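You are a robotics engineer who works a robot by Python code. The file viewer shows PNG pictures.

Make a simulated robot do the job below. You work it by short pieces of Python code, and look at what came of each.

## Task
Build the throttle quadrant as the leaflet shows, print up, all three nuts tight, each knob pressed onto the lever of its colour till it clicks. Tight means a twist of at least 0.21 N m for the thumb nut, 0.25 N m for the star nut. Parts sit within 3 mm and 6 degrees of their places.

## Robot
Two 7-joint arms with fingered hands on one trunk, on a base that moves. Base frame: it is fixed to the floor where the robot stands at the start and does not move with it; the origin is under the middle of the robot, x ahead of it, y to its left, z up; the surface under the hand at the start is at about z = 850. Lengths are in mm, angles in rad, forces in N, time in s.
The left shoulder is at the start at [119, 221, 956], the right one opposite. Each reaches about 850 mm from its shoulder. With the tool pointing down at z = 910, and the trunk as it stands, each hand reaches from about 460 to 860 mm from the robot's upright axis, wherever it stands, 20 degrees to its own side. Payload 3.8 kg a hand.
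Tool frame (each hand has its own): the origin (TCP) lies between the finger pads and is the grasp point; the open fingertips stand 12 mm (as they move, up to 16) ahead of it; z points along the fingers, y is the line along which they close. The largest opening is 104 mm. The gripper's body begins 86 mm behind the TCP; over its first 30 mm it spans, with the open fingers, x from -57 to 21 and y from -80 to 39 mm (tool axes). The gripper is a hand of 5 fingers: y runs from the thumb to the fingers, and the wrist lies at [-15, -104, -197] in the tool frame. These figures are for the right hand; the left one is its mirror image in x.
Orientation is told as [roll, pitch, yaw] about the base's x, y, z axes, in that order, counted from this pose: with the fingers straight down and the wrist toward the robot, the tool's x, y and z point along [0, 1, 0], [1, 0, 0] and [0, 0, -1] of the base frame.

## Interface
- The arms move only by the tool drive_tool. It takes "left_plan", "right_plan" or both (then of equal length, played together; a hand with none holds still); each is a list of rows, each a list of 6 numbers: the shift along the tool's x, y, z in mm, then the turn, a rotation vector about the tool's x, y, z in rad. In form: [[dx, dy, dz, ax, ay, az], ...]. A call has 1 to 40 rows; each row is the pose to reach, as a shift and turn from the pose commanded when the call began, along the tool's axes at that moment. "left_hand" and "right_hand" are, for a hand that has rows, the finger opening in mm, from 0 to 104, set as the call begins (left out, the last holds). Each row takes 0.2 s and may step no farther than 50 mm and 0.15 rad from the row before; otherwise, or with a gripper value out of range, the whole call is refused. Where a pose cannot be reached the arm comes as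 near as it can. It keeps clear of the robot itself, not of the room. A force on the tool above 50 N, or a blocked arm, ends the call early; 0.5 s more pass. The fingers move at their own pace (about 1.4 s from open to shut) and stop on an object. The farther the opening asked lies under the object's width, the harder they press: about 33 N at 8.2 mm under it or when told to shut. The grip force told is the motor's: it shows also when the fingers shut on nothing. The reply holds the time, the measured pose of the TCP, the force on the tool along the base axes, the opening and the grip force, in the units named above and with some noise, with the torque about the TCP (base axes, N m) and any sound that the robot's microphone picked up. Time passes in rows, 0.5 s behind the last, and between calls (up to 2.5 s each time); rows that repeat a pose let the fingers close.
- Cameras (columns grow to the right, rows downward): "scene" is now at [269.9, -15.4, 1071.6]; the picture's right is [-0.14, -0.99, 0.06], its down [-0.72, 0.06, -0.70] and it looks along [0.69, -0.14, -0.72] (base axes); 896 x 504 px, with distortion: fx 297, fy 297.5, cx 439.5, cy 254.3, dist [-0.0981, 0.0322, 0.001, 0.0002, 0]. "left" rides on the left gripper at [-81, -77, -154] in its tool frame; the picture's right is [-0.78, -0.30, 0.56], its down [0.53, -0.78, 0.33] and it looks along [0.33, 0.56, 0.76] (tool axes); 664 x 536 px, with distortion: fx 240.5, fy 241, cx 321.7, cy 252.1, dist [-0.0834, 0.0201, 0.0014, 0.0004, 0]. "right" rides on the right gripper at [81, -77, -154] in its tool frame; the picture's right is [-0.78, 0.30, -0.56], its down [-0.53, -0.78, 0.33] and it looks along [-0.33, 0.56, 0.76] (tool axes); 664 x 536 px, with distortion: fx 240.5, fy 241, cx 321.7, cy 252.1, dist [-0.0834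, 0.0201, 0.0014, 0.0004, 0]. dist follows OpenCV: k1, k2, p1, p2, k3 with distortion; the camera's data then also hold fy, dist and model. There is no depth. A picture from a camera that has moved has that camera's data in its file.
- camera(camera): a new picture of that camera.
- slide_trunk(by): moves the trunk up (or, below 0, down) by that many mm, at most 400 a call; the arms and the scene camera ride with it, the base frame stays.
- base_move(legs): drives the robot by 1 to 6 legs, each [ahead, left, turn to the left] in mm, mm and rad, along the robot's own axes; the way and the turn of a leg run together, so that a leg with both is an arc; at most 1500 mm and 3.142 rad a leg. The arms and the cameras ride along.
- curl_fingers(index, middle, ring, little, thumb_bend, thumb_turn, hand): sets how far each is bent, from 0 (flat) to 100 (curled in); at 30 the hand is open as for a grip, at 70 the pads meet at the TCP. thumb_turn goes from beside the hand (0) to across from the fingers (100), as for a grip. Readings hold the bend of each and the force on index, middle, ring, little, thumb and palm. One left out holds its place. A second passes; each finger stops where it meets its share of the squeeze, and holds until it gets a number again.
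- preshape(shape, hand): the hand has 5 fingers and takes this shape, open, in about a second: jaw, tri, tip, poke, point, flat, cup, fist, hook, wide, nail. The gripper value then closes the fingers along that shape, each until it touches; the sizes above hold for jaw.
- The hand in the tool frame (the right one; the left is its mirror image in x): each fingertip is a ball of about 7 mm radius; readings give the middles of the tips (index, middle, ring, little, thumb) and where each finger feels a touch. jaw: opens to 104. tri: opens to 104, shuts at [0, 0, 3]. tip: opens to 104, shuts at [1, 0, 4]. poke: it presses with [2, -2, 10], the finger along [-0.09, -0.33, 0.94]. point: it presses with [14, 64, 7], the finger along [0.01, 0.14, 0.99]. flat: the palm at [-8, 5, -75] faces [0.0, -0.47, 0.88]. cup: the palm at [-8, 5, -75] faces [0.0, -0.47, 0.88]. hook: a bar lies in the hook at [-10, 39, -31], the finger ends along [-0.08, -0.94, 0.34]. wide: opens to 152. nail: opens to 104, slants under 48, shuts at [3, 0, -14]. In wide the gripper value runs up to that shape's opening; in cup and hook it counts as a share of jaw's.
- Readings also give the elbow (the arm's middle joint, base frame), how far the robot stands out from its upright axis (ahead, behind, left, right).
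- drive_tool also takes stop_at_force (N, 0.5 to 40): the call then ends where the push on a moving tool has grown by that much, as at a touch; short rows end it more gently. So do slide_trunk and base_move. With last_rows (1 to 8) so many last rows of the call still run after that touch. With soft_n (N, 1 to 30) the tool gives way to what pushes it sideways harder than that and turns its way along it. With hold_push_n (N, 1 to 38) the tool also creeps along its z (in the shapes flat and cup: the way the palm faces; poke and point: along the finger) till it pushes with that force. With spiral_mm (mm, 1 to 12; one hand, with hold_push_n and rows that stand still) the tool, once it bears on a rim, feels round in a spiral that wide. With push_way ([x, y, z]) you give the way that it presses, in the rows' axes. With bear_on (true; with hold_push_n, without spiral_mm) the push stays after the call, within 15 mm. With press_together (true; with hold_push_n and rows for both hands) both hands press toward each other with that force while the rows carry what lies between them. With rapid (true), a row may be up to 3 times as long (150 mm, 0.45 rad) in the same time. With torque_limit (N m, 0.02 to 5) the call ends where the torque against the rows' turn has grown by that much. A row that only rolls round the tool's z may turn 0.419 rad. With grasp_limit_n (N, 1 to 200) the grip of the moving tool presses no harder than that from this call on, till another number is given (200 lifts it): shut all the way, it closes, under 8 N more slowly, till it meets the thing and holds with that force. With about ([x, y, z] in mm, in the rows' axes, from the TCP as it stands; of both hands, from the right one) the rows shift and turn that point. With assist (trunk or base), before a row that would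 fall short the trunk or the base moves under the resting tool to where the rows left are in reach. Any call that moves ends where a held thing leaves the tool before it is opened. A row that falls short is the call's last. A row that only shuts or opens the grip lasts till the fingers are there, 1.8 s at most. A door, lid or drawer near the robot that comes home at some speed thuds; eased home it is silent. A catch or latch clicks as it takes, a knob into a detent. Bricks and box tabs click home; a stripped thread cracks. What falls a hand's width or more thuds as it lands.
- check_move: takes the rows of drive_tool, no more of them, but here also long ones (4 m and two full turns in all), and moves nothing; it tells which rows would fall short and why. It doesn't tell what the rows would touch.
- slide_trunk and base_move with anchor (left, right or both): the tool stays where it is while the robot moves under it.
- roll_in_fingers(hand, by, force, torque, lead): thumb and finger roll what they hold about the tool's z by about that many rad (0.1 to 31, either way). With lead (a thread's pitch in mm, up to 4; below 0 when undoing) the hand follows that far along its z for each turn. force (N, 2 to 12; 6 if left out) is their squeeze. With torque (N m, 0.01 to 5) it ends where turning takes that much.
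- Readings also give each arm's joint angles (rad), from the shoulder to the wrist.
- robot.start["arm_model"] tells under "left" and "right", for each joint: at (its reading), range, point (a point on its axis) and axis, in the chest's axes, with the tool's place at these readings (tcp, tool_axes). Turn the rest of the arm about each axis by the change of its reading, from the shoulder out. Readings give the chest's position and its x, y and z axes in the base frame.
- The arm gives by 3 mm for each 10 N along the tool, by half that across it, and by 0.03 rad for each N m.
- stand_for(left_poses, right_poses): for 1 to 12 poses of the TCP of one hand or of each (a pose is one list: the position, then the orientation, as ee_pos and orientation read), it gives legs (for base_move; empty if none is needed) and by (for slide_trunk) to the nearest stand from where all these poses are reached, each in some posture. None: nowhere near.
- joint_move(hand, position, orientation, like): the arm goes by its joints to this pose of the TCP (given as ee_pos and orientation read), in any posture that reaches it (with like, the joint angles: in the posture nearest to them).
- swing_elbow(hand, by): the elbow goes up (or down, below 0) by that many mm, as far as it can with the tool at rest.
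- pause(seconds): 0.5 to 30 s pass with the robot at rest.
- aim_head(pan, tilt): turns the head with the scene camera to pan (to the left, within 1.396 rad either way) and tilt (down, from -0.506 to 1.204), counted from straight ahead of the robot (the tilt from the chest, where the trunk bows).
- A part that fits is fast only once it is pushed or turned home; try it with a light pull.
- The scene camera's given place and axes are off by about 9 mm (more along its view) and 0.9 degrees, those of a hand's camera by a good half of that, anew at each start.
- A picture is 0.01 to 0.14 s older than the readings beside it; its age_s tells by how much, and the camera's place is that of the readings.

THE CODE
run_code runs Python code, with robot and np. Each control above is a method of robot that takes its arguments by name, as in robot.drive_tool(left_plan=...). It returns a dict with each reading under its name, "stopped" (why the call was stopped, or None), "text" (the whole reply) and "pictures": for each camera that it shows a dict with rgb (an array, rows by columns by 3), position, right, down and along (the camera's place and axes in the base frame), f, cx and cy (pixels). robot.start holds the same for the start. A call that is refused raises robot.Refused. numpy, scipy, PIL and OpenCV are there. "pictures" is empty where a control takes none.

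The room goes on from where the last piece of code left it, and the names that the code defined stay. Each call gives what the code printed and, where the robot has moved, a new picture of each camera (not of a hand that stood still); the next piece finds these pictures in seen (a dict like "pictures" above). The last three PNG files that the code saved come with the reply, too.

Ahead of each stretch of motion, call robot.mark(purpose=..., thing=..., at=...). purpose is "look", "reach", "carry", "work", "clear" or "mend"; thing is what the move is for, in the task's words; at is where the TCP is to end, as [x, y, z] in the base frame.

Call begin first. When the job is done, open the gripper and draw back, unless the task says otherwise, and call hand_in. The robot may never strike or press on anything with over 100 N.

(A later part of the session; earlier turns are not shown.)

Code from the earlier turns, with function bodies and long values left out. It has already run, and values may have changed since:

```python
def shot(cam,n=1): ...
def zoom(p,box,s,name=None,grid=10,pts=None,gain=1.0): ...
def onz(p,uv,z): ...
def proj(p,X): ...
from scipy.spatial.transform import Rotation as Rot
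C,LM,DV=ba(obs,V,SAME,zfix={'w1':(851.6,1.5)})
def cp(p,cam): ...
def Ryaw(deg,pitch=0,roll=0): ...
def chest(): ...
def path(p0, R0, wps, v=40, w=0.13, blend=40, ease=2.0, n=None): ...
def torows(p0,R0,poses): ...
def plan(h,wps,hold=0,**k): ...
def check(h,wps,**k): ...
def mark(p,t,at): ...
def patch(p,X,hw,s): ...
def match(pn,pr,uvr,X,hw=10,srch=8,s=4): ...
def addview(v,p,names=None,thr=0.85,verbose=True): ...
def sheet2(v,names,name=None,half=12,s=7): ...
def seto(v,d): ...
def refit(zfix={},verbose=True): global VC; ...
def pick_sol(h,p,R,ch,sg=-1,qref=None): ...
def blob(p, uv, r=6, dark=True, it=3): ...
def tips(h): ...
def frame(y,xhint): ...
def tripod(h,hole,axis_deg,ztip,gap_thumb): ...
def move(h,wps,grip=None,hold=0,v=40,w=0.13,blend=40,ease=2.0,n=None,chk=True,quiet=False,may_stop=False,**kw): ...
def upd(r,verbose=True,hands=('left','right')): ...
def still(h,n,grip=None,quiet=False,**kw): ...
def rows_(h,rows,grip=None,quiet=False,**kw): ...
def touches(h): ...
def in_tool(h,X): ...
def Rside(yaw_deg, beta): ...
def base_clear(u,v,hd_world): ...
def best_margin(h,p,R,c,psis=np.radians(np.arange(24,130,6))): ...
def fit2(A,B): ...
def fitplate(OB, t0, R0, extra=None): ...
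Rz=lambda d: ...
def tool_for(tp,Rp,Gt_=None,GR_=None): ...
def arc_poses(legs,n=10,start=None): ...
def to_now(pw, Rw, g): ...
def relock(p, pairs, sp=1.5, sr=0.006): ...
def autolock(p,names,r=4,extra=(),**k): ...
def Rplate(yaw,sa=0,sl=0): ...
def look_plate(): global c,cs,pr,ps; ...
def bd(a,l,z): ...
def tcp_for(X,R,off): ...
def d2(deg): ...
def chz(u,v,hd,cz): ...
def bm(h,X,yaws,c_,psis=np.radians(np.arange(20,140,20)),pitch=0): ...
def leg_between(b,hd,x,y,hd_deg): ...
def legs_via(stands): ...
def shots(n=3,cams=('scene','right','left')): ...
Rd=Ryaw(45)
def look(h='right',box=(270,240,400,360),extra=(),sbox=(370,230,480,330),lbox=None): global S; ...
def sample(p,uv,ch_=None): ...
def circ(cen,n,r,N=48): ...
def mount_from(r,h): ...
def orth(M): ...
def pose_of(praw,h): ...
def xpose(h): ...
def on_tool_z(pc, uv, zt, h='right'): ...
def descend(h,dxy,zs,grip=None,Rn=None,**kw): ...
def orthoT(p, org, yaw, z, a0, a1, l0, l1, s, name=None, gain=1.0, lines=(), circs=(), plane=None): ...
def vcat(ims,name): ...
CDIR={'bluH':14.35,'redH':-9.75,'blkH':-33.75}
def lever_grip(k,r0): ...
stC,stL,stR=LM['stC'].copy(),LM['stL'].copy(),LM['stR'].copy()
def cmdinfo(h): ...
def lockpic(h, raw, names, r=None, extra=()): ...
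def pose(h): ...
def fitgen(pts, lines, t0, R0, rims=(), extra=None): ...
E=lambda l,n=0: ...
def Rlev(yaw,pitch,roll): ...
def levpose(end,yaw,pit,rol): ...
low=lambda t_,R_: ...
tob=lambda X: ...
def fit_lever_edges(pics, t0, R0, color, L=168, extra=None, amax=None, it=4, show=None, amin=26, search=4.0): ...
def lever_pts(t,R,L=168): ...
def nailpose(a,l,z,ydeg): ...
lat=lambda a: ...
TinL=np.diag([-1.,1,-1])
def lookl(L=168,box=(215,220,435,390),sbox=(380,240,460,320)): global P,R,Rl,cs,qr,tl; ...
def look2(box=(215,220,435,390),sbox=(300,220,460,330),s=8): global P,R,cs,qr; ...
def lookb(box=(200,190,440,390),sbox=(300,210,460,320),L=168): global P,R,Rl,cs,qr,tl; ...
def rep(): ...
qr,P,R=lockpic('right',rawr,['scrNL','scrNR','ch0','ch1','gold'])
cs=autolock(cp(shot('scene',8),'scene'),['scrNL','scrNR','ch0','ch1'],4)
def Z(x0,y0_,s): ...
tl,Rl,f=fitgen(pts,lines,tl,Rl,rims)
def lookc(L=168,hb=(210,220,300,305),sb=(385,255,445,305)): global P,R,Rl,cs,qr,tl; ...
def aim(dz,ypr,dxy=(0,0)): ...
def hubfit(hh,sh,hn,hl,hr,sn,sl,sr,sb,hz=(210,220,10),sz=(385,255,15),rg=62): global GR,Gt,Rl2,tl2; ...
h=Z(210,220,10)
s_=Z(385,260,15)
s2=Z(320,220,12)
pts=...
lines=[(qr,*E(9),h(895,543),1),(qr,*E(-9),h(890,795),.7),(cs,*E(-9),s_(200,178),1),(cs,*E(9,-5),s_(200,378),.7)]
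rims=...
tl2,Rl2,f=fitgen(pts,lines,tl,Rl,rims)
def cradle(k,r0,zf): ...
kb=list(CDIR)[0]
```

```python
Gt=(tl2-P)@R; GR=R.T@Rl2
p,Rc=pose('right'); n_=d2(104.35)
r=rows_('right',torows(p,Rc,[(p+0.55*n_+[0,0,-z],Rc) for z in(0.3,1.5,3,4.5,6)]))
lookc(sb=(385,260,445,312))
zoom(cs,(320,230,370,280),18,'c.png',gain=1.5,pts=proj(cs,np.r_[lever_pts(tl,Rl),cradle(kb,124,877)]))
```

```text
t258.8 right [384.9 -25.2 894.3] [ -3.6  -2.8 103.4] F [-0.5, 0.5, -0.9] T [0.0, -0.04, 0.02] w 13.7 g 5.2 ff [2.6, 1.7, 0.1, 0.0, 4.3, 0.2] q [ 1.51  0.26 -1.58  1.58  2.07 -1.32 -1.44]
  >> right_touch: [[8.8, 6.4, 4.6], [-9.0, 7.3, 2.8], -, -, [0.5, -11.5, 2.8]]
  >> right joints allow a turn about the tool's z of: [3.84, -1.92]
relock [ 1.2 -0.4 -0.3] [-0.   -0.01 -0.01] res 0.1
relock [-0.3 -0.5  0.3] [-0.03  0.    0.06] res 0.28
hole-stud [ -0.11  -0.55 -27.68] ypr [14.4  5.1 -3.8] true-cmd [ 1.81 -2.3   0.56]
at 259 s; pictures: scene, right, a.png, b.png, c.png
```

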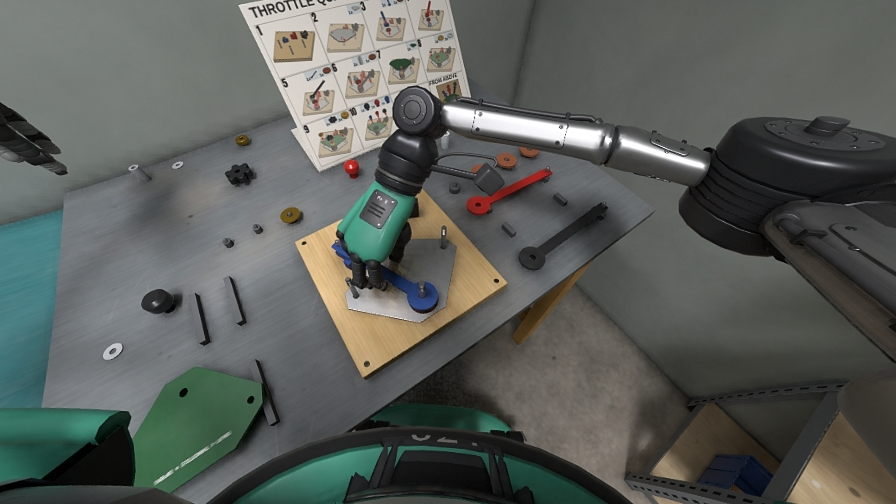

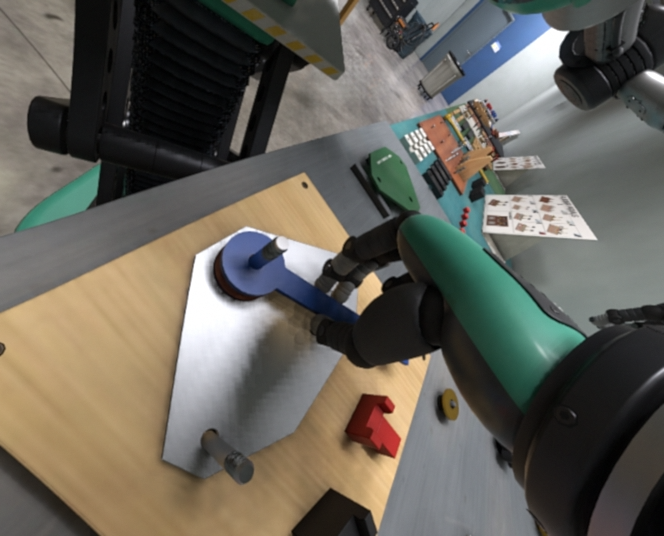

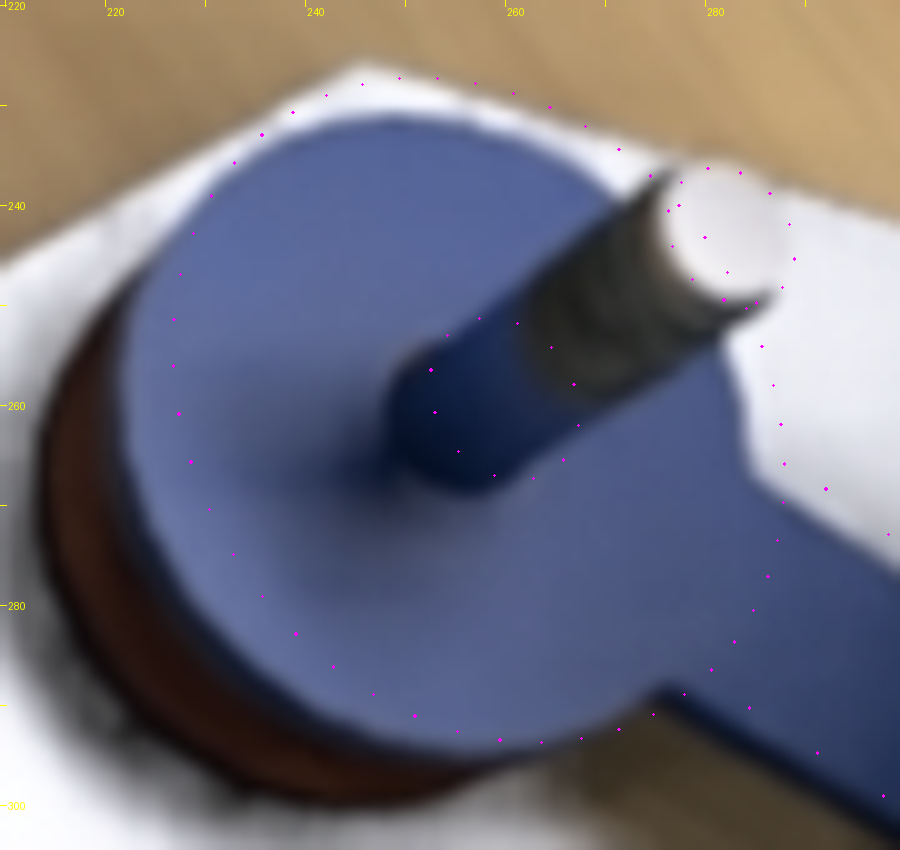

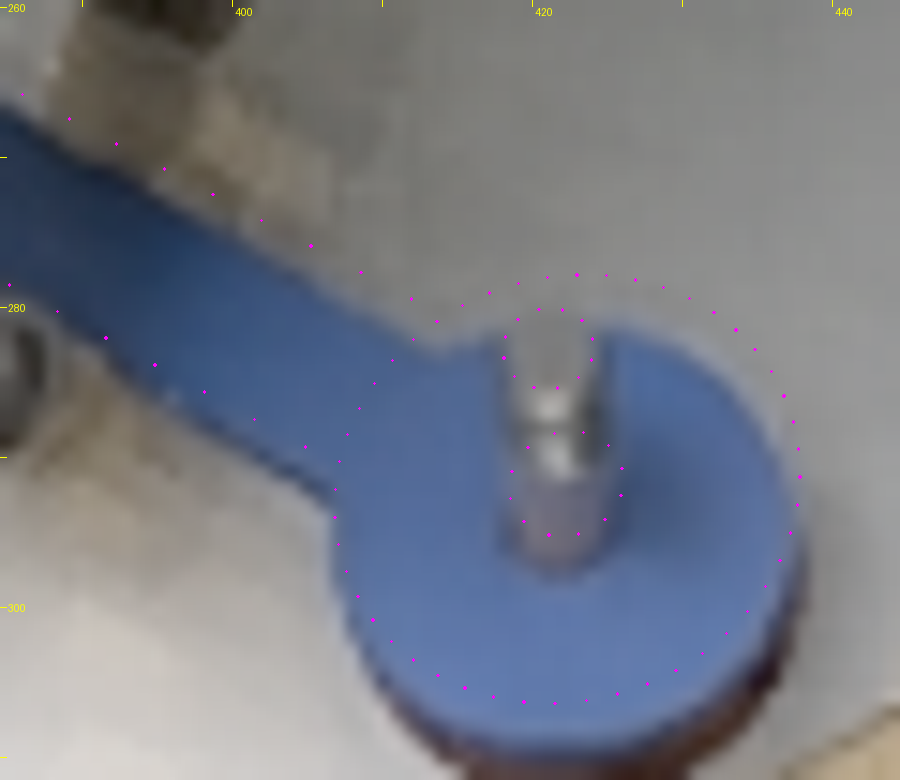

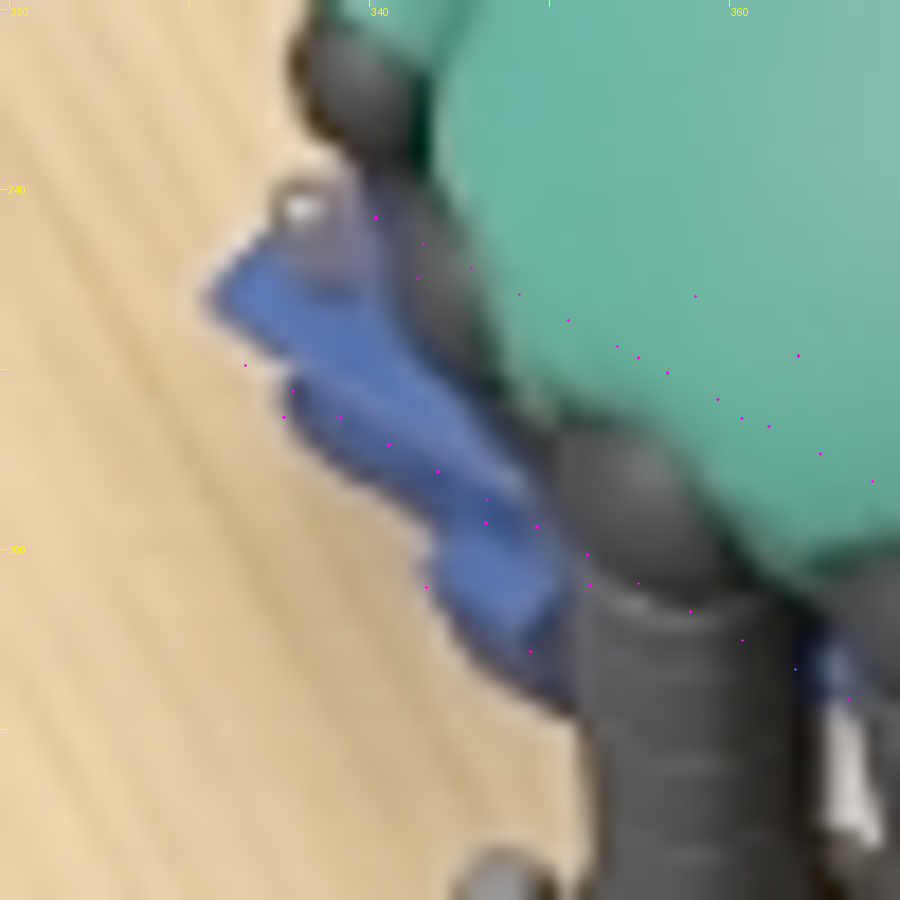

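```python
s2=Z(320,230,18)
for z in(888,890,892,894):
    X=onz(cs,s2(203,295),z).ravel(); print(z,((X-stC)@d2(14.35)).round(1),((X-stC)@d2(104.35)).round(1))
zoom(qr,(385,340,430,375),16,'c.png',gain=1.5,pts=proj(qr,np.r_[lever_pts(np.r_[stC[:2],890.5],Rlev(14.35,0,0)),cradle(kb,124,877)]))
zoom(cs,(320,230,445,315),8,'b.png',gain=1.5,pts=proj(cs,np.r_[lever_pts(np.r_[stC[:2],890.5],Rlev(14.35,0,0))]))
```

```text
888 171.6 6.9
890 170.1 7.6
892 168.6 8.3
894 167.2 9.0
at 259 s; pictures: c.png, b.png
```

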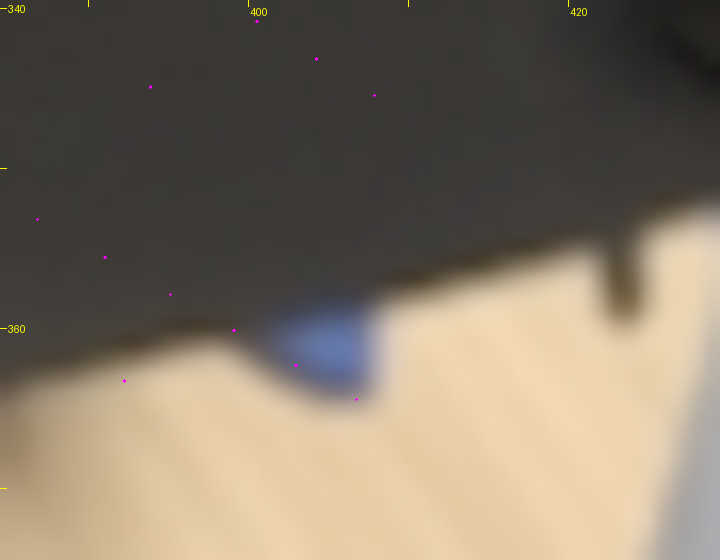

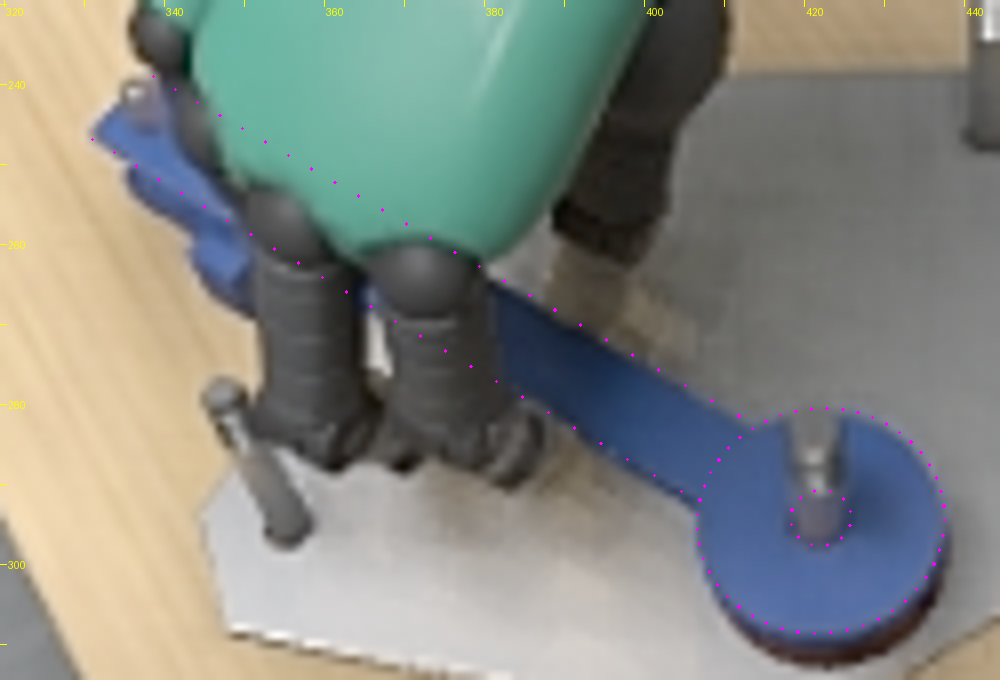

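```python
p,Rc=pose('right')
mark('work','blue lever',p+[0,0,-6])
r=rows_('right',torows(p,Rc,[(p+[0,0,-z],Rc) for z in(0.5,2,4,5.5)]),grip=25)
def lookd(k,r0,zf,L,box=(320,220,445,315),hb=(200,215,430,390)):
    global qr,cs,P,R
    rawr=shot('right',4); raws=shot('scene',6)
    qr,P,R=lockpic('right',rawr,['scrNL','scrNR','ch0','ch1','gold']); cs=autolock(cp(raws,'scene'),['scrNL','scrNR','ch0','ch1'],4)
    Q=lever_pts(np.r_[stC[:2],zf+5],Rlev(CDIR[k],0,0),L)
    zoom(qr,hb,4,'a.png',gain=1.3,pts=proj(qr,Q)); zoom(cs,box,8,'b.png',gain=1.5,pts=proj(cs,Q))
    T=cmdinfo('right')[2]@R.T+P; print('tips along,lat,z',[(round((t-stC)@d2(CDIR[k]),1),round((t-stC)@d2(CDIR[k]+90),1),round(t[2],1)) for t in T[[0,1,4]]])
lookd('bluH',124,877,168)
```

```text
t260.9 right [382.9 -24.7 888. ] [ -3.6  -2.9 103.4] F [0.0, -0.1, 0.6] T [-0.02, 0.02, -0.04] w 24.0 g 0.1 ff [0.0, 0.0, 0.0, 0.1, 0.8, 0.1] q [ 1.5   0.26 -1.58  1.58  2.06 -1.31 -1.45]
  >> right_touch: [-, -, -, -, [4.2, -24.7, 11.8]]
  >> right joints allow a turn about the tool's z of: [3.84, -1.92]
relock [ 1.4 -0.6 -0.8] [-0.01 -0.   -0.01] res 0.17
relock [-0.3 -0.6  0.4] [-0.03 -0.01  0.07] res 0.34
tips along,lat,z [(np.float64(53.6), np.float64(20.0), np.float64(884.4)), (np.float64(71.1), np.float64(19.7), np.float64(885.5)), (np.float64(61.5), np.float64(-20.1), np.float64(884.0))]
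at 261 s; pictures: scene, right, a.png, b.png
```

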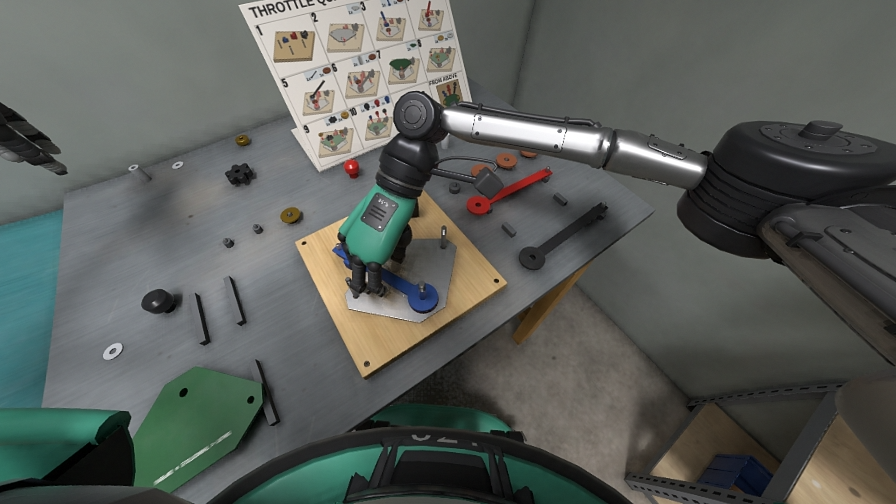

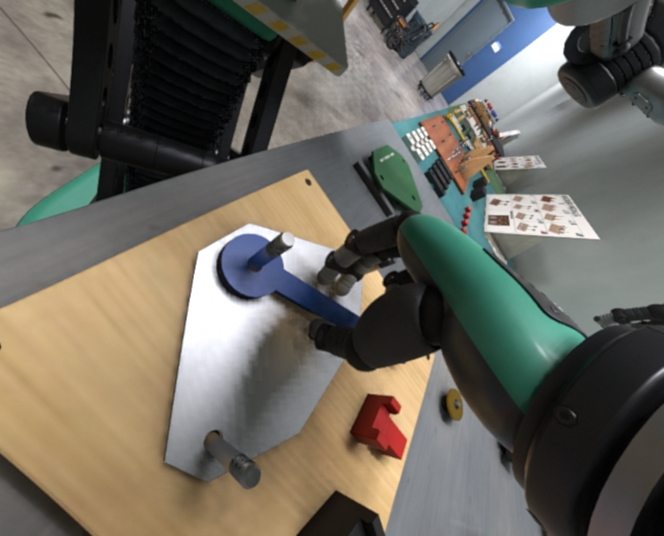

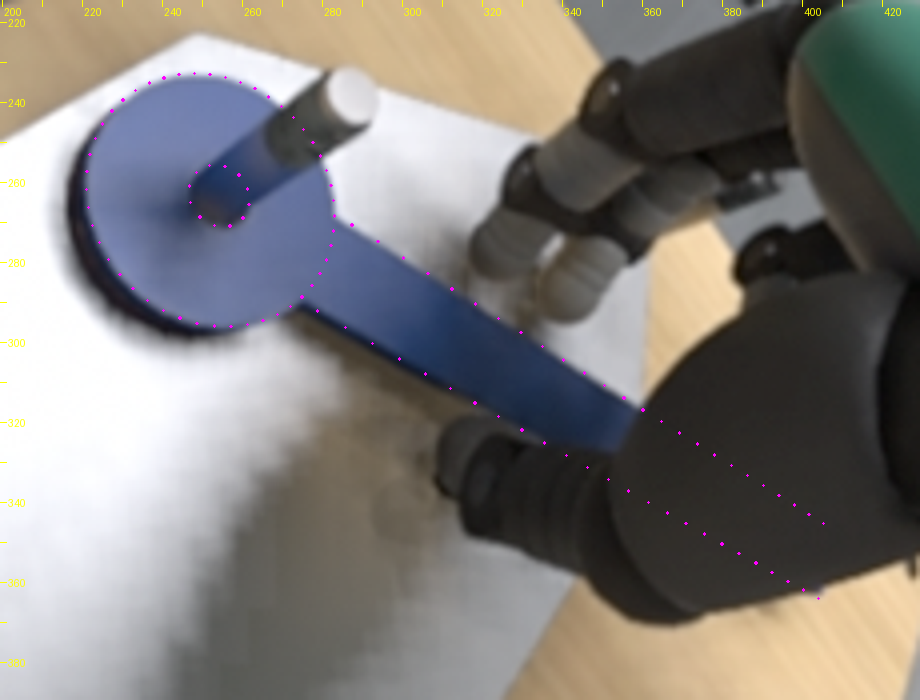

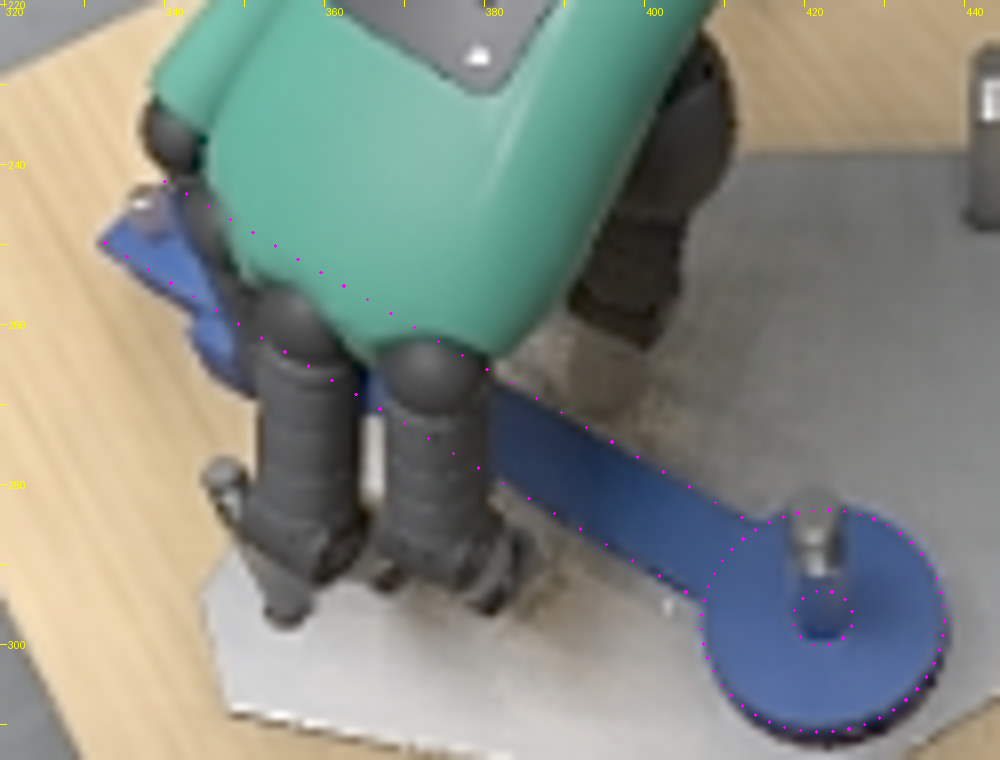

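```python
p,Rc=pose('right')
mark('clear','blue lever',p+[0,-8,62])
r=move('right',[(p+[-1,0,25],Rc),(p+[0,-8,62],Rc@Rot.from_euler('z',6,degrees=True).as_matrix())],v=22,blend=15,quiet=True)
R45=Ryaw(45); DOFF=np.array([0,0,1.7])
pg=tcp_for(LM['d2'],R45,DOFF); print(pg)
mark('reach','brown disc',pg)
r=move('right',[(np.r_[(pose('right')[0][:2]*.35+pg[:2]*.65),950],Ryaw(62)),(pg+[0,0,45],R45),(pg+[0,0,15],R45)],grip=60,v=45,w=0.14,blend=30)
rawr=shot('right',4); qr,P,R=lockpic('right',rawr,['d3','d4','blkH','scrNR','scrFR','d2'])
print('true-cmd',P-pose('right')[0], (LM['d2']-P)@R)
zoom(qr,(200,200,440,400),4,'a.png',pts=proj(qr,np.r_[circ(LM['d2'],np.array([0,0,1.]),22),circ(LM['d3'],np.array([0,0,1.]),22)]))
```

```text
[ 455.38 -321.1   867.82]
t264.7 right [ 455.2 -321.8  881.8] [ 0.1 -0.2 45. ] F [-1.4, -0.9, 0.3] T [0.02, -0.04, 0.03] w 59.3 g 0.0 ff [0.0, 0.0, 0.0, 0.1, 0.0, 0.1] q [ 1.55  0.33 -1.55  0.85  2.1  -1.2  -1.26]
  >> right joints allow a turn about the tool's z of: [3.142, -0.175]
relock [-0.5 -0.2 -0.7] [-0.    0.01  0.  ] res 0.1
true-cmd [ 1.03 -0.46 -0.61] [ 0.81 -0.4  16.19]
at 265 s; pictures: scene, right, a.png
```

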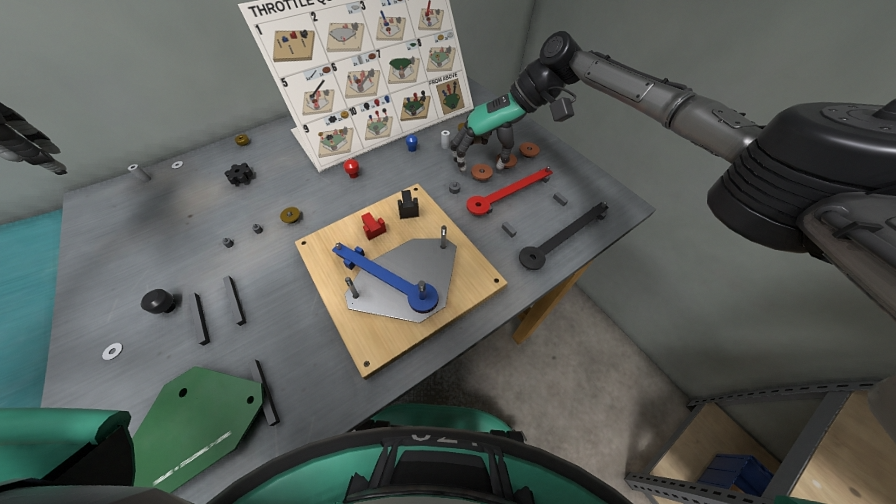

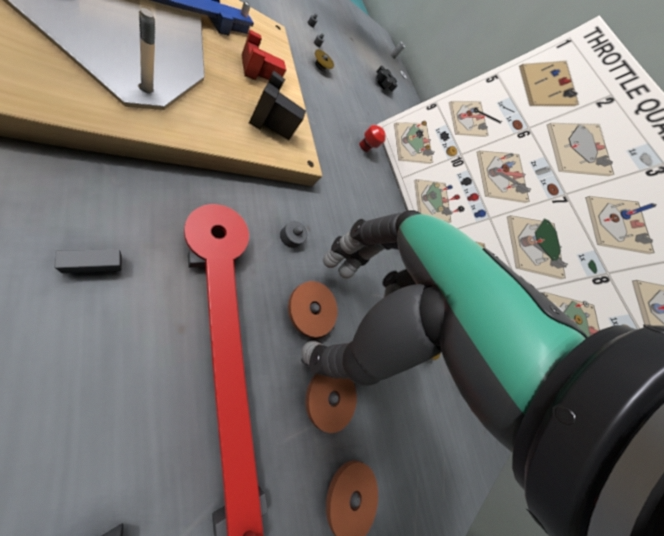

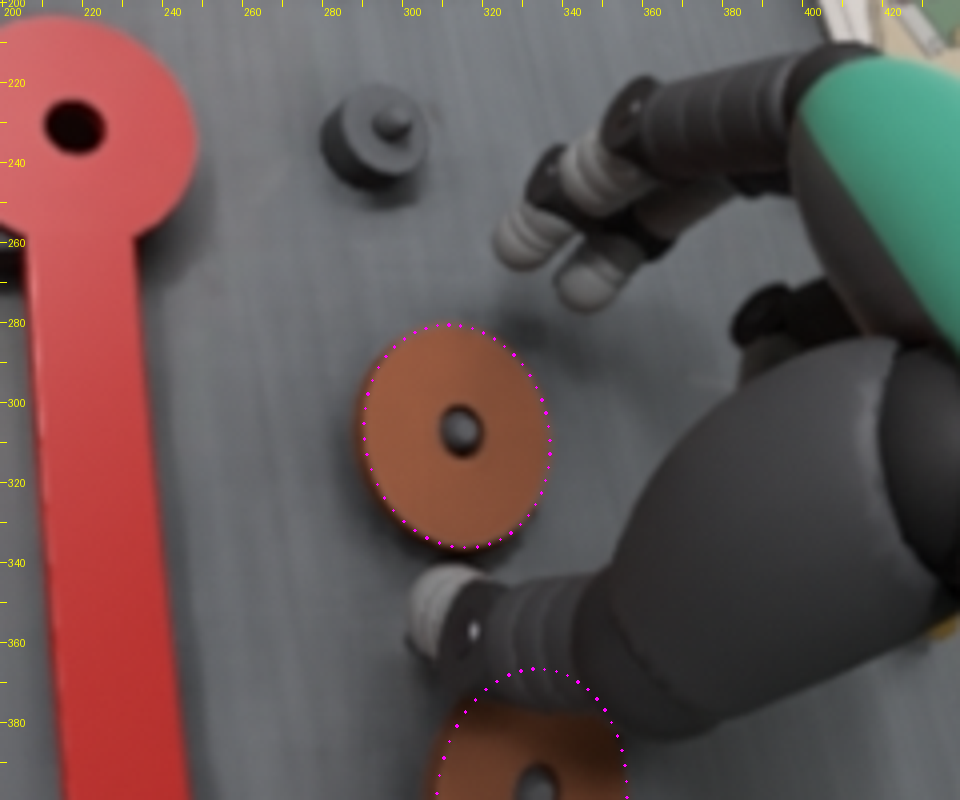

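```python
redview=qr; redscene=autolock(cp(shot('scene',6),'scene'),['scrNL','scrNR','ch0','ch1'],4)
p,Rc=pose('right'); off=P-p
r=move('right',[(pg-off,R45)],grip=52,v=8,quiet=True)
r=still('right',5,grip=0,grasp_limit_n=7)
print(cmdinfo('right')[2][[0,1,4]])
rawr=shot('right',4); qr,P,R=lockpic('right',rawr,['d3','d4','blkH','scrNR','scrFR'])
print('true-cmd',P-pose('right')[0], (LM['d2']-P)@R)
zoom(qr,(280,240,380,340),9,'a.png',pts=proj(qr,np.r_[circ(LM['d2'],np.array([0,0,1.]),22)]))
```

```text
relock [-0.3 -0.4  0.4] [-0.03  0.01  0.03] res 0.13
t267.8 right [ 454.5 -321.1  868.6] [-0.1 -0.2 45.2] F [0.3, -0.1, 0.2] T [0.02, -0.03, -0.01] w 33.8 g 7.4 ff [4.0, 2.7, 0.1, 0.0, 6.7, 0.1] q [ 1.52  0.33 -1.55  0.84  2.09 -1.19 -1.28]
  >> left_mean force: [-0.03, 0.02, -0.11]
  >> right_mean force: [0.07, 0.09, 0.18]
  >> right_touch: [[6.4, 18.5, 4.4], [-6.6, 17.8, 4.4], -, -, [1.2, -20.6, 3.0]]
  >> right joints allow a turn about the tool's z of: [3.142, -0.175]
[[  9.07  23.96   3.61]
 [ -8.78  23.08   3.61]
 [  0.06 -26.77   2.61]]
relock [-0.4 -0.7 -1. ] [-0.01  0.01 -0.  ] res 0.14
true-cmd [ 0.48 -0.59  0.59] [-0.14  0.36  2.64]
at 268 s; pictures: scene, right, a.png
```

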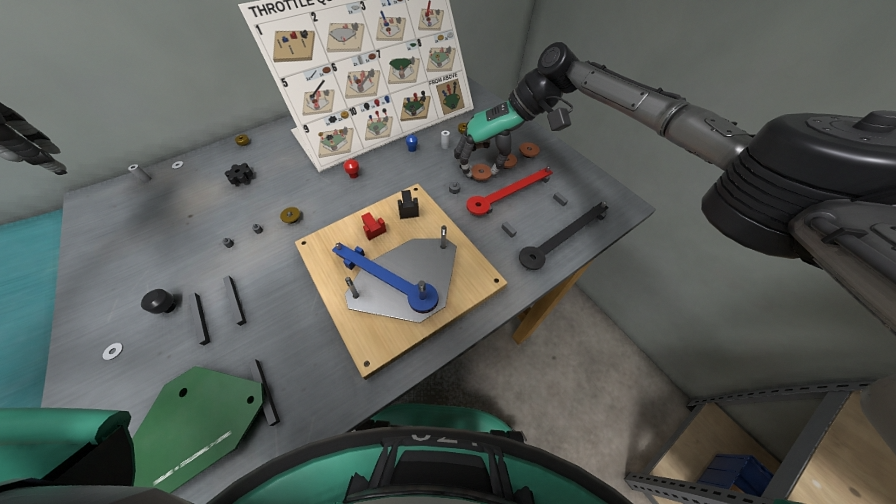

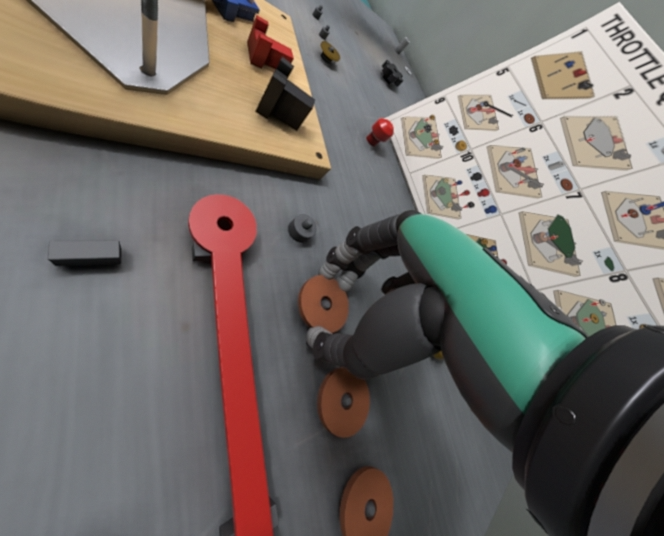

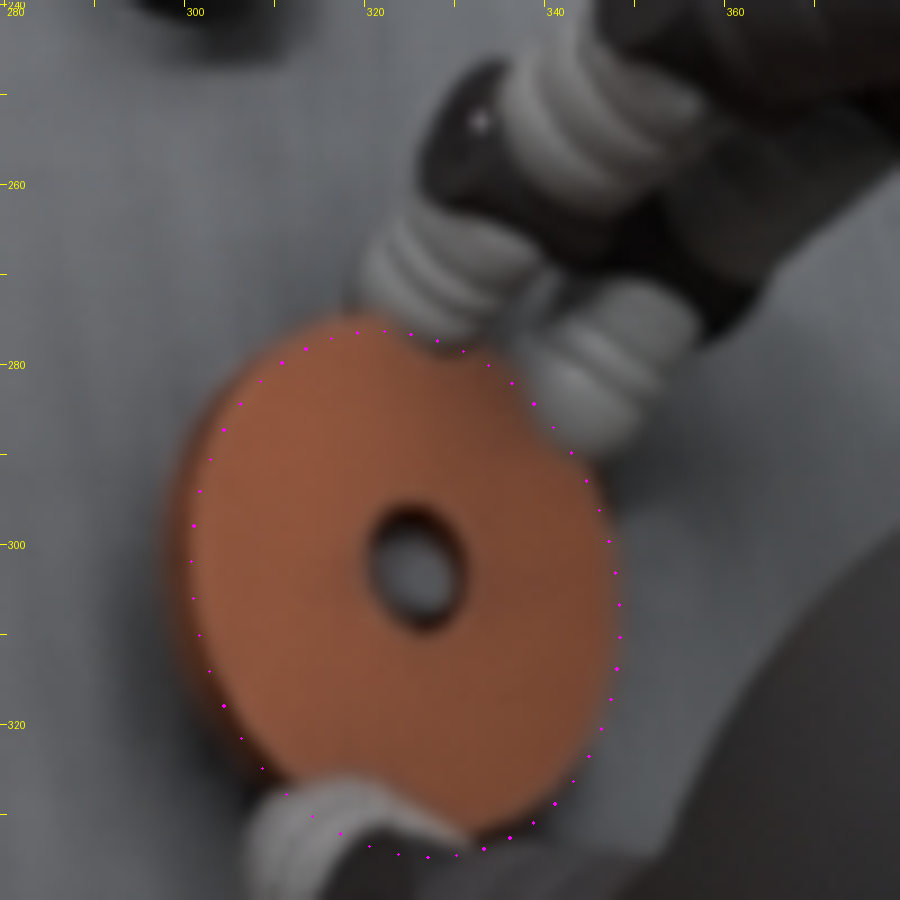

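```python
p,Rc=pose('right'); Gd=np.array([-0.1,1.8,2.6])
offS=np.array([1.5,-1.5,0])
pn=stC+[0,0,8]-R45@Gd-offS
mark('carry','brown disc',pn-[0,0,38])
r=move('right',[(p+[0,0,16],Rc),(np.r_[p[:2]*.85+pn[:2]*.15,955],R45),(pn+[0,0,22],R45),(pn,R45)],v=40,blend=18)
def lookdisc(hb=(285,255,370,345),sb=(395,260,455,315),rad=22,st=None,rs=4,names=('scrNL','scrNR','scrFR','ch0','ch1','gold','blkH')):
    global qr,cs,P,R,td
    st=stC if st is None else st
    rawr=shot('right',4); raws=shot('scene',6)
    qr,P,R=lockpic('right',rawr,list(names)); cs=autolock(cp(raws,'scene'),['scrNL','scrNR','ch0','ch1'],4)
    td=P+R@Gd; print('hole-stud',(td-st).round(2),'true-cmd',(P-pose('right')[0]).round(2))
    n=-R[:,2]; Q=np.r_[circ(td,n,rad),circ(td,n,5.5,12),circ(st,np.array([0,0,1.]),rs,12)]
    zoom(qr,hb,10,'a.png',gain=1.2,pts=proj(qr,Q)); zoom(cs,sb,15,'b.png',gain=1.5,pts=proj(cs,Q))
lookdisc()
```

```text
t270.7 right [321.1 -42.7 936.5] [ 0.1 -0.1 45. ] F [0.3, -0.1, 0.1] T [0.02, -0.02, 0.03] w 33.8 g 7.0 ff [4.0, 2.8, 0.0, 0.1, 6.5, 0.1] q [ 1.79  0.71 -1.74  2.25  1.64 -0.8  -0.13]
  >> right_touch: [[7.8, 18.8, 3.0], [-6.0, 18.4, 4.1], -, -, [0.6, -21.4, 2.3]]
  >> right joints allow a turn about the tool's z of: [2.618, -3.142]
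relock [ 0.5  0.3 -0.5] [0. 0. 0.] res 0.22
relock [-0.5 -0.6  0.5] [-0.01  0.01  0.01] res 0.17
hole-stud [-2.1   1.37  9.27] true-cmd [-0.6  -0.21  1.63]
at 271 s; pictures: scene, right, a.png, b.png
```

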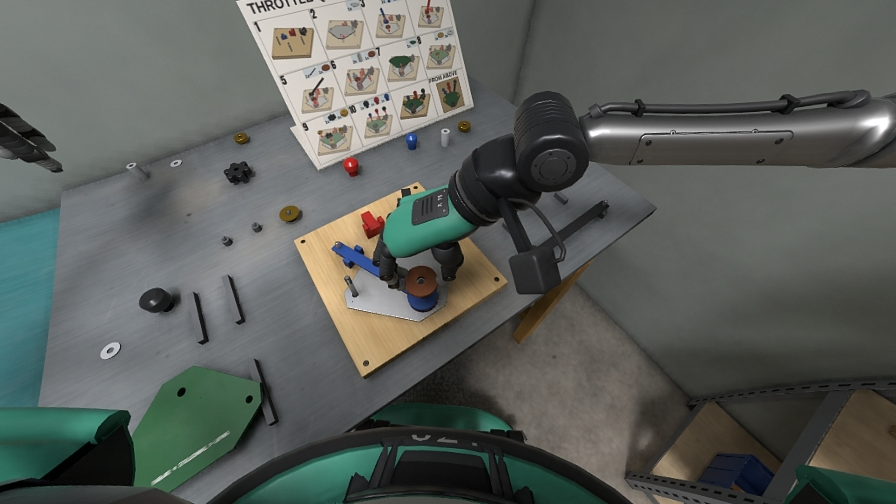

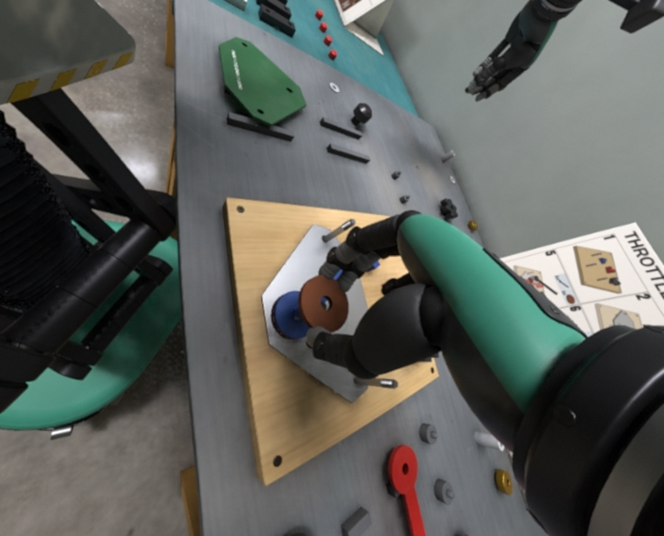

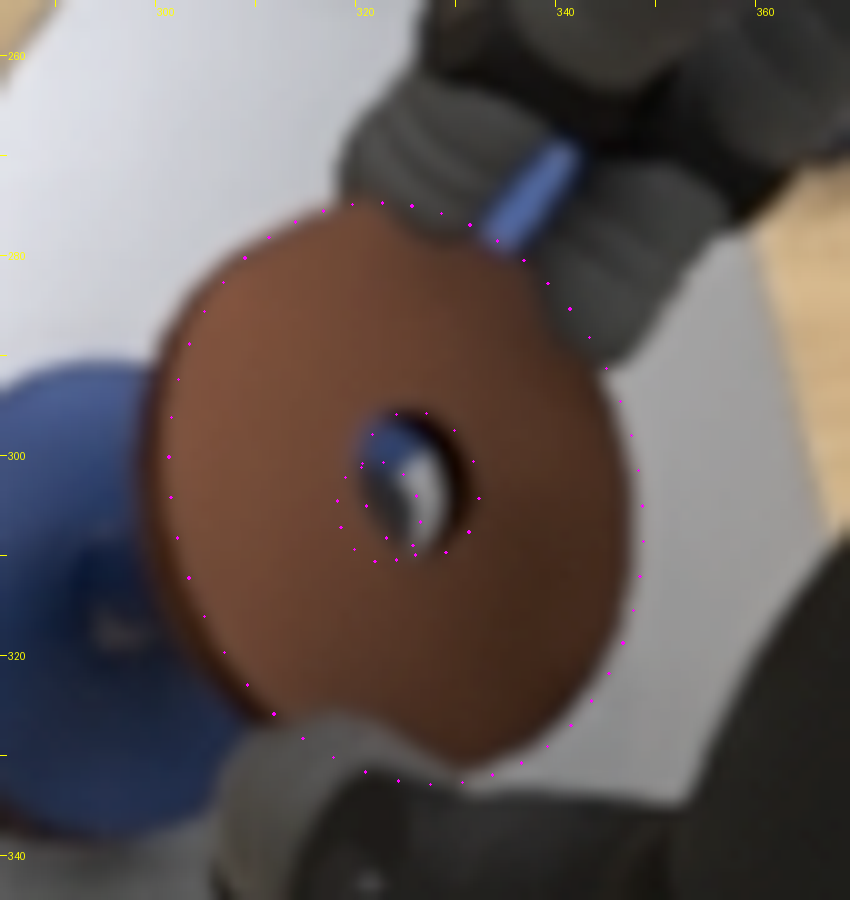

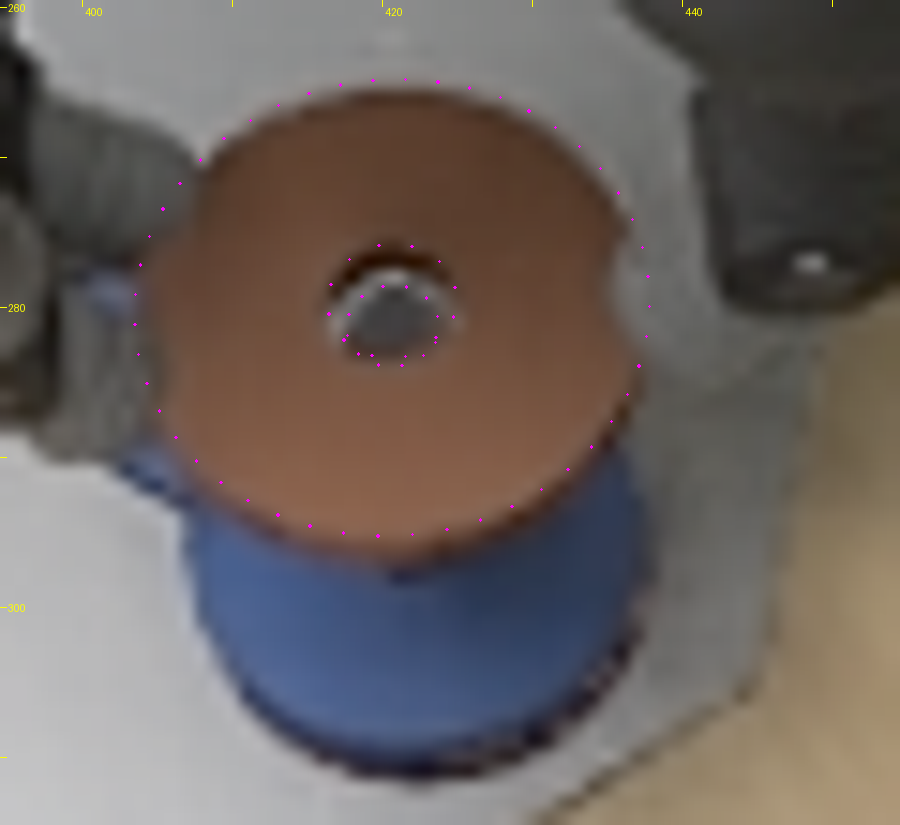

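```python
def discfit(hh,sh,hr=(),sr=(),hz=(285,255,10),sz=(395,260,15),rad=22,st=None):
    global Gd,td,Rd
    st=stC if st is None else st
    h=Z(*hz); s_=Z(*sz); R0=R@TinL
    pts=[(qr,(0,0,0),h(*hh),1.5),(cs,(0,0,0),s_(*sh),1.5)]
    rims=[(qr,(0,0,0),rad,h(*x),1) for x in hr]+[(cs,(0,0,0),rad,s_(*x),1) for x in sr]
    td,Rd,f=fitgen(pts,[],td,R0,rims,extra=lambda t,R_:Rot.from_matrix(R_@R0.T).as_rotvec()*[5,5,50])
    Gd=(td-P)@R; print('hole-stud',(td-st).round(2),'normal',Rd[:,2].round(3),'Gd',Gd.round(2),'res',f.round(1))
discfit((413.5,482.5),(393,307),[(160,450),(635,520),(500,758),(240,262),(220,650)],[(400,88),(400,545),(560,138),(250,510),(560,480),(260,125)])
```

```text
hole-stud [-2.25  1.67  8.55] normal [0.01 0.   1.  ] Gd [0.22 1.91 3.33] res [-0.1 -0.1 -0.2  0.1  0.2  0.1 -0.6 -0.4 -0.2 -0.1  0.3  0.   0.1 -0.1 -0.2 -0.   0.  -0. ]
at 271 s; pictures: none, as the robot has not moved
```

```python
p,Rc=pose('right'); e=stC-td
seq=[(p+[e[0]*k,e[1]*k,-z],Rc) for k,z in[(.6,1),(1,2.2),(1,3.2),(1,4.3),(1,5.5),(1,7),(1,9),(1,11)]]
r=rows_('right',torows(p,Rc,seq),stop_at_force=2.5)
lookdisc()
```

```text
t272.6 right [324.2 -43.8 925.5] [ 0.1  0.  45. ] F [0.5, 0.6, -0.3] T [0.03, -0.01, -0.01] w 33.8 g 7.2 ff [4.0, 2.8, 0.0, 0.0, 6.6, 0.0] q [ 1.77  0.7  -1.75  2.23  1.61 -0.79 -0.14]
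  >> right_touch: [[8.6, 19.1, 4.7], [-6.9, 18.0, 3.8], -, -, [0.8, -21.1, 3.1]]
  >> right joints allow a turn about the tool's z of: [2.618, -3.142]
relock [-0.5  0.3 -0.9] [-0.    0.02 -0.01] res 0.33
relock [-0.4 -0.6  0.3] [-0.   -0.01  0.02] res 0.21
hole-stud [ 0.68 -0.6  -3.06] true-cmd [-0.04 -0.93  1.02]
at 273 s; pictures: scene, right, a.png, b.png
```

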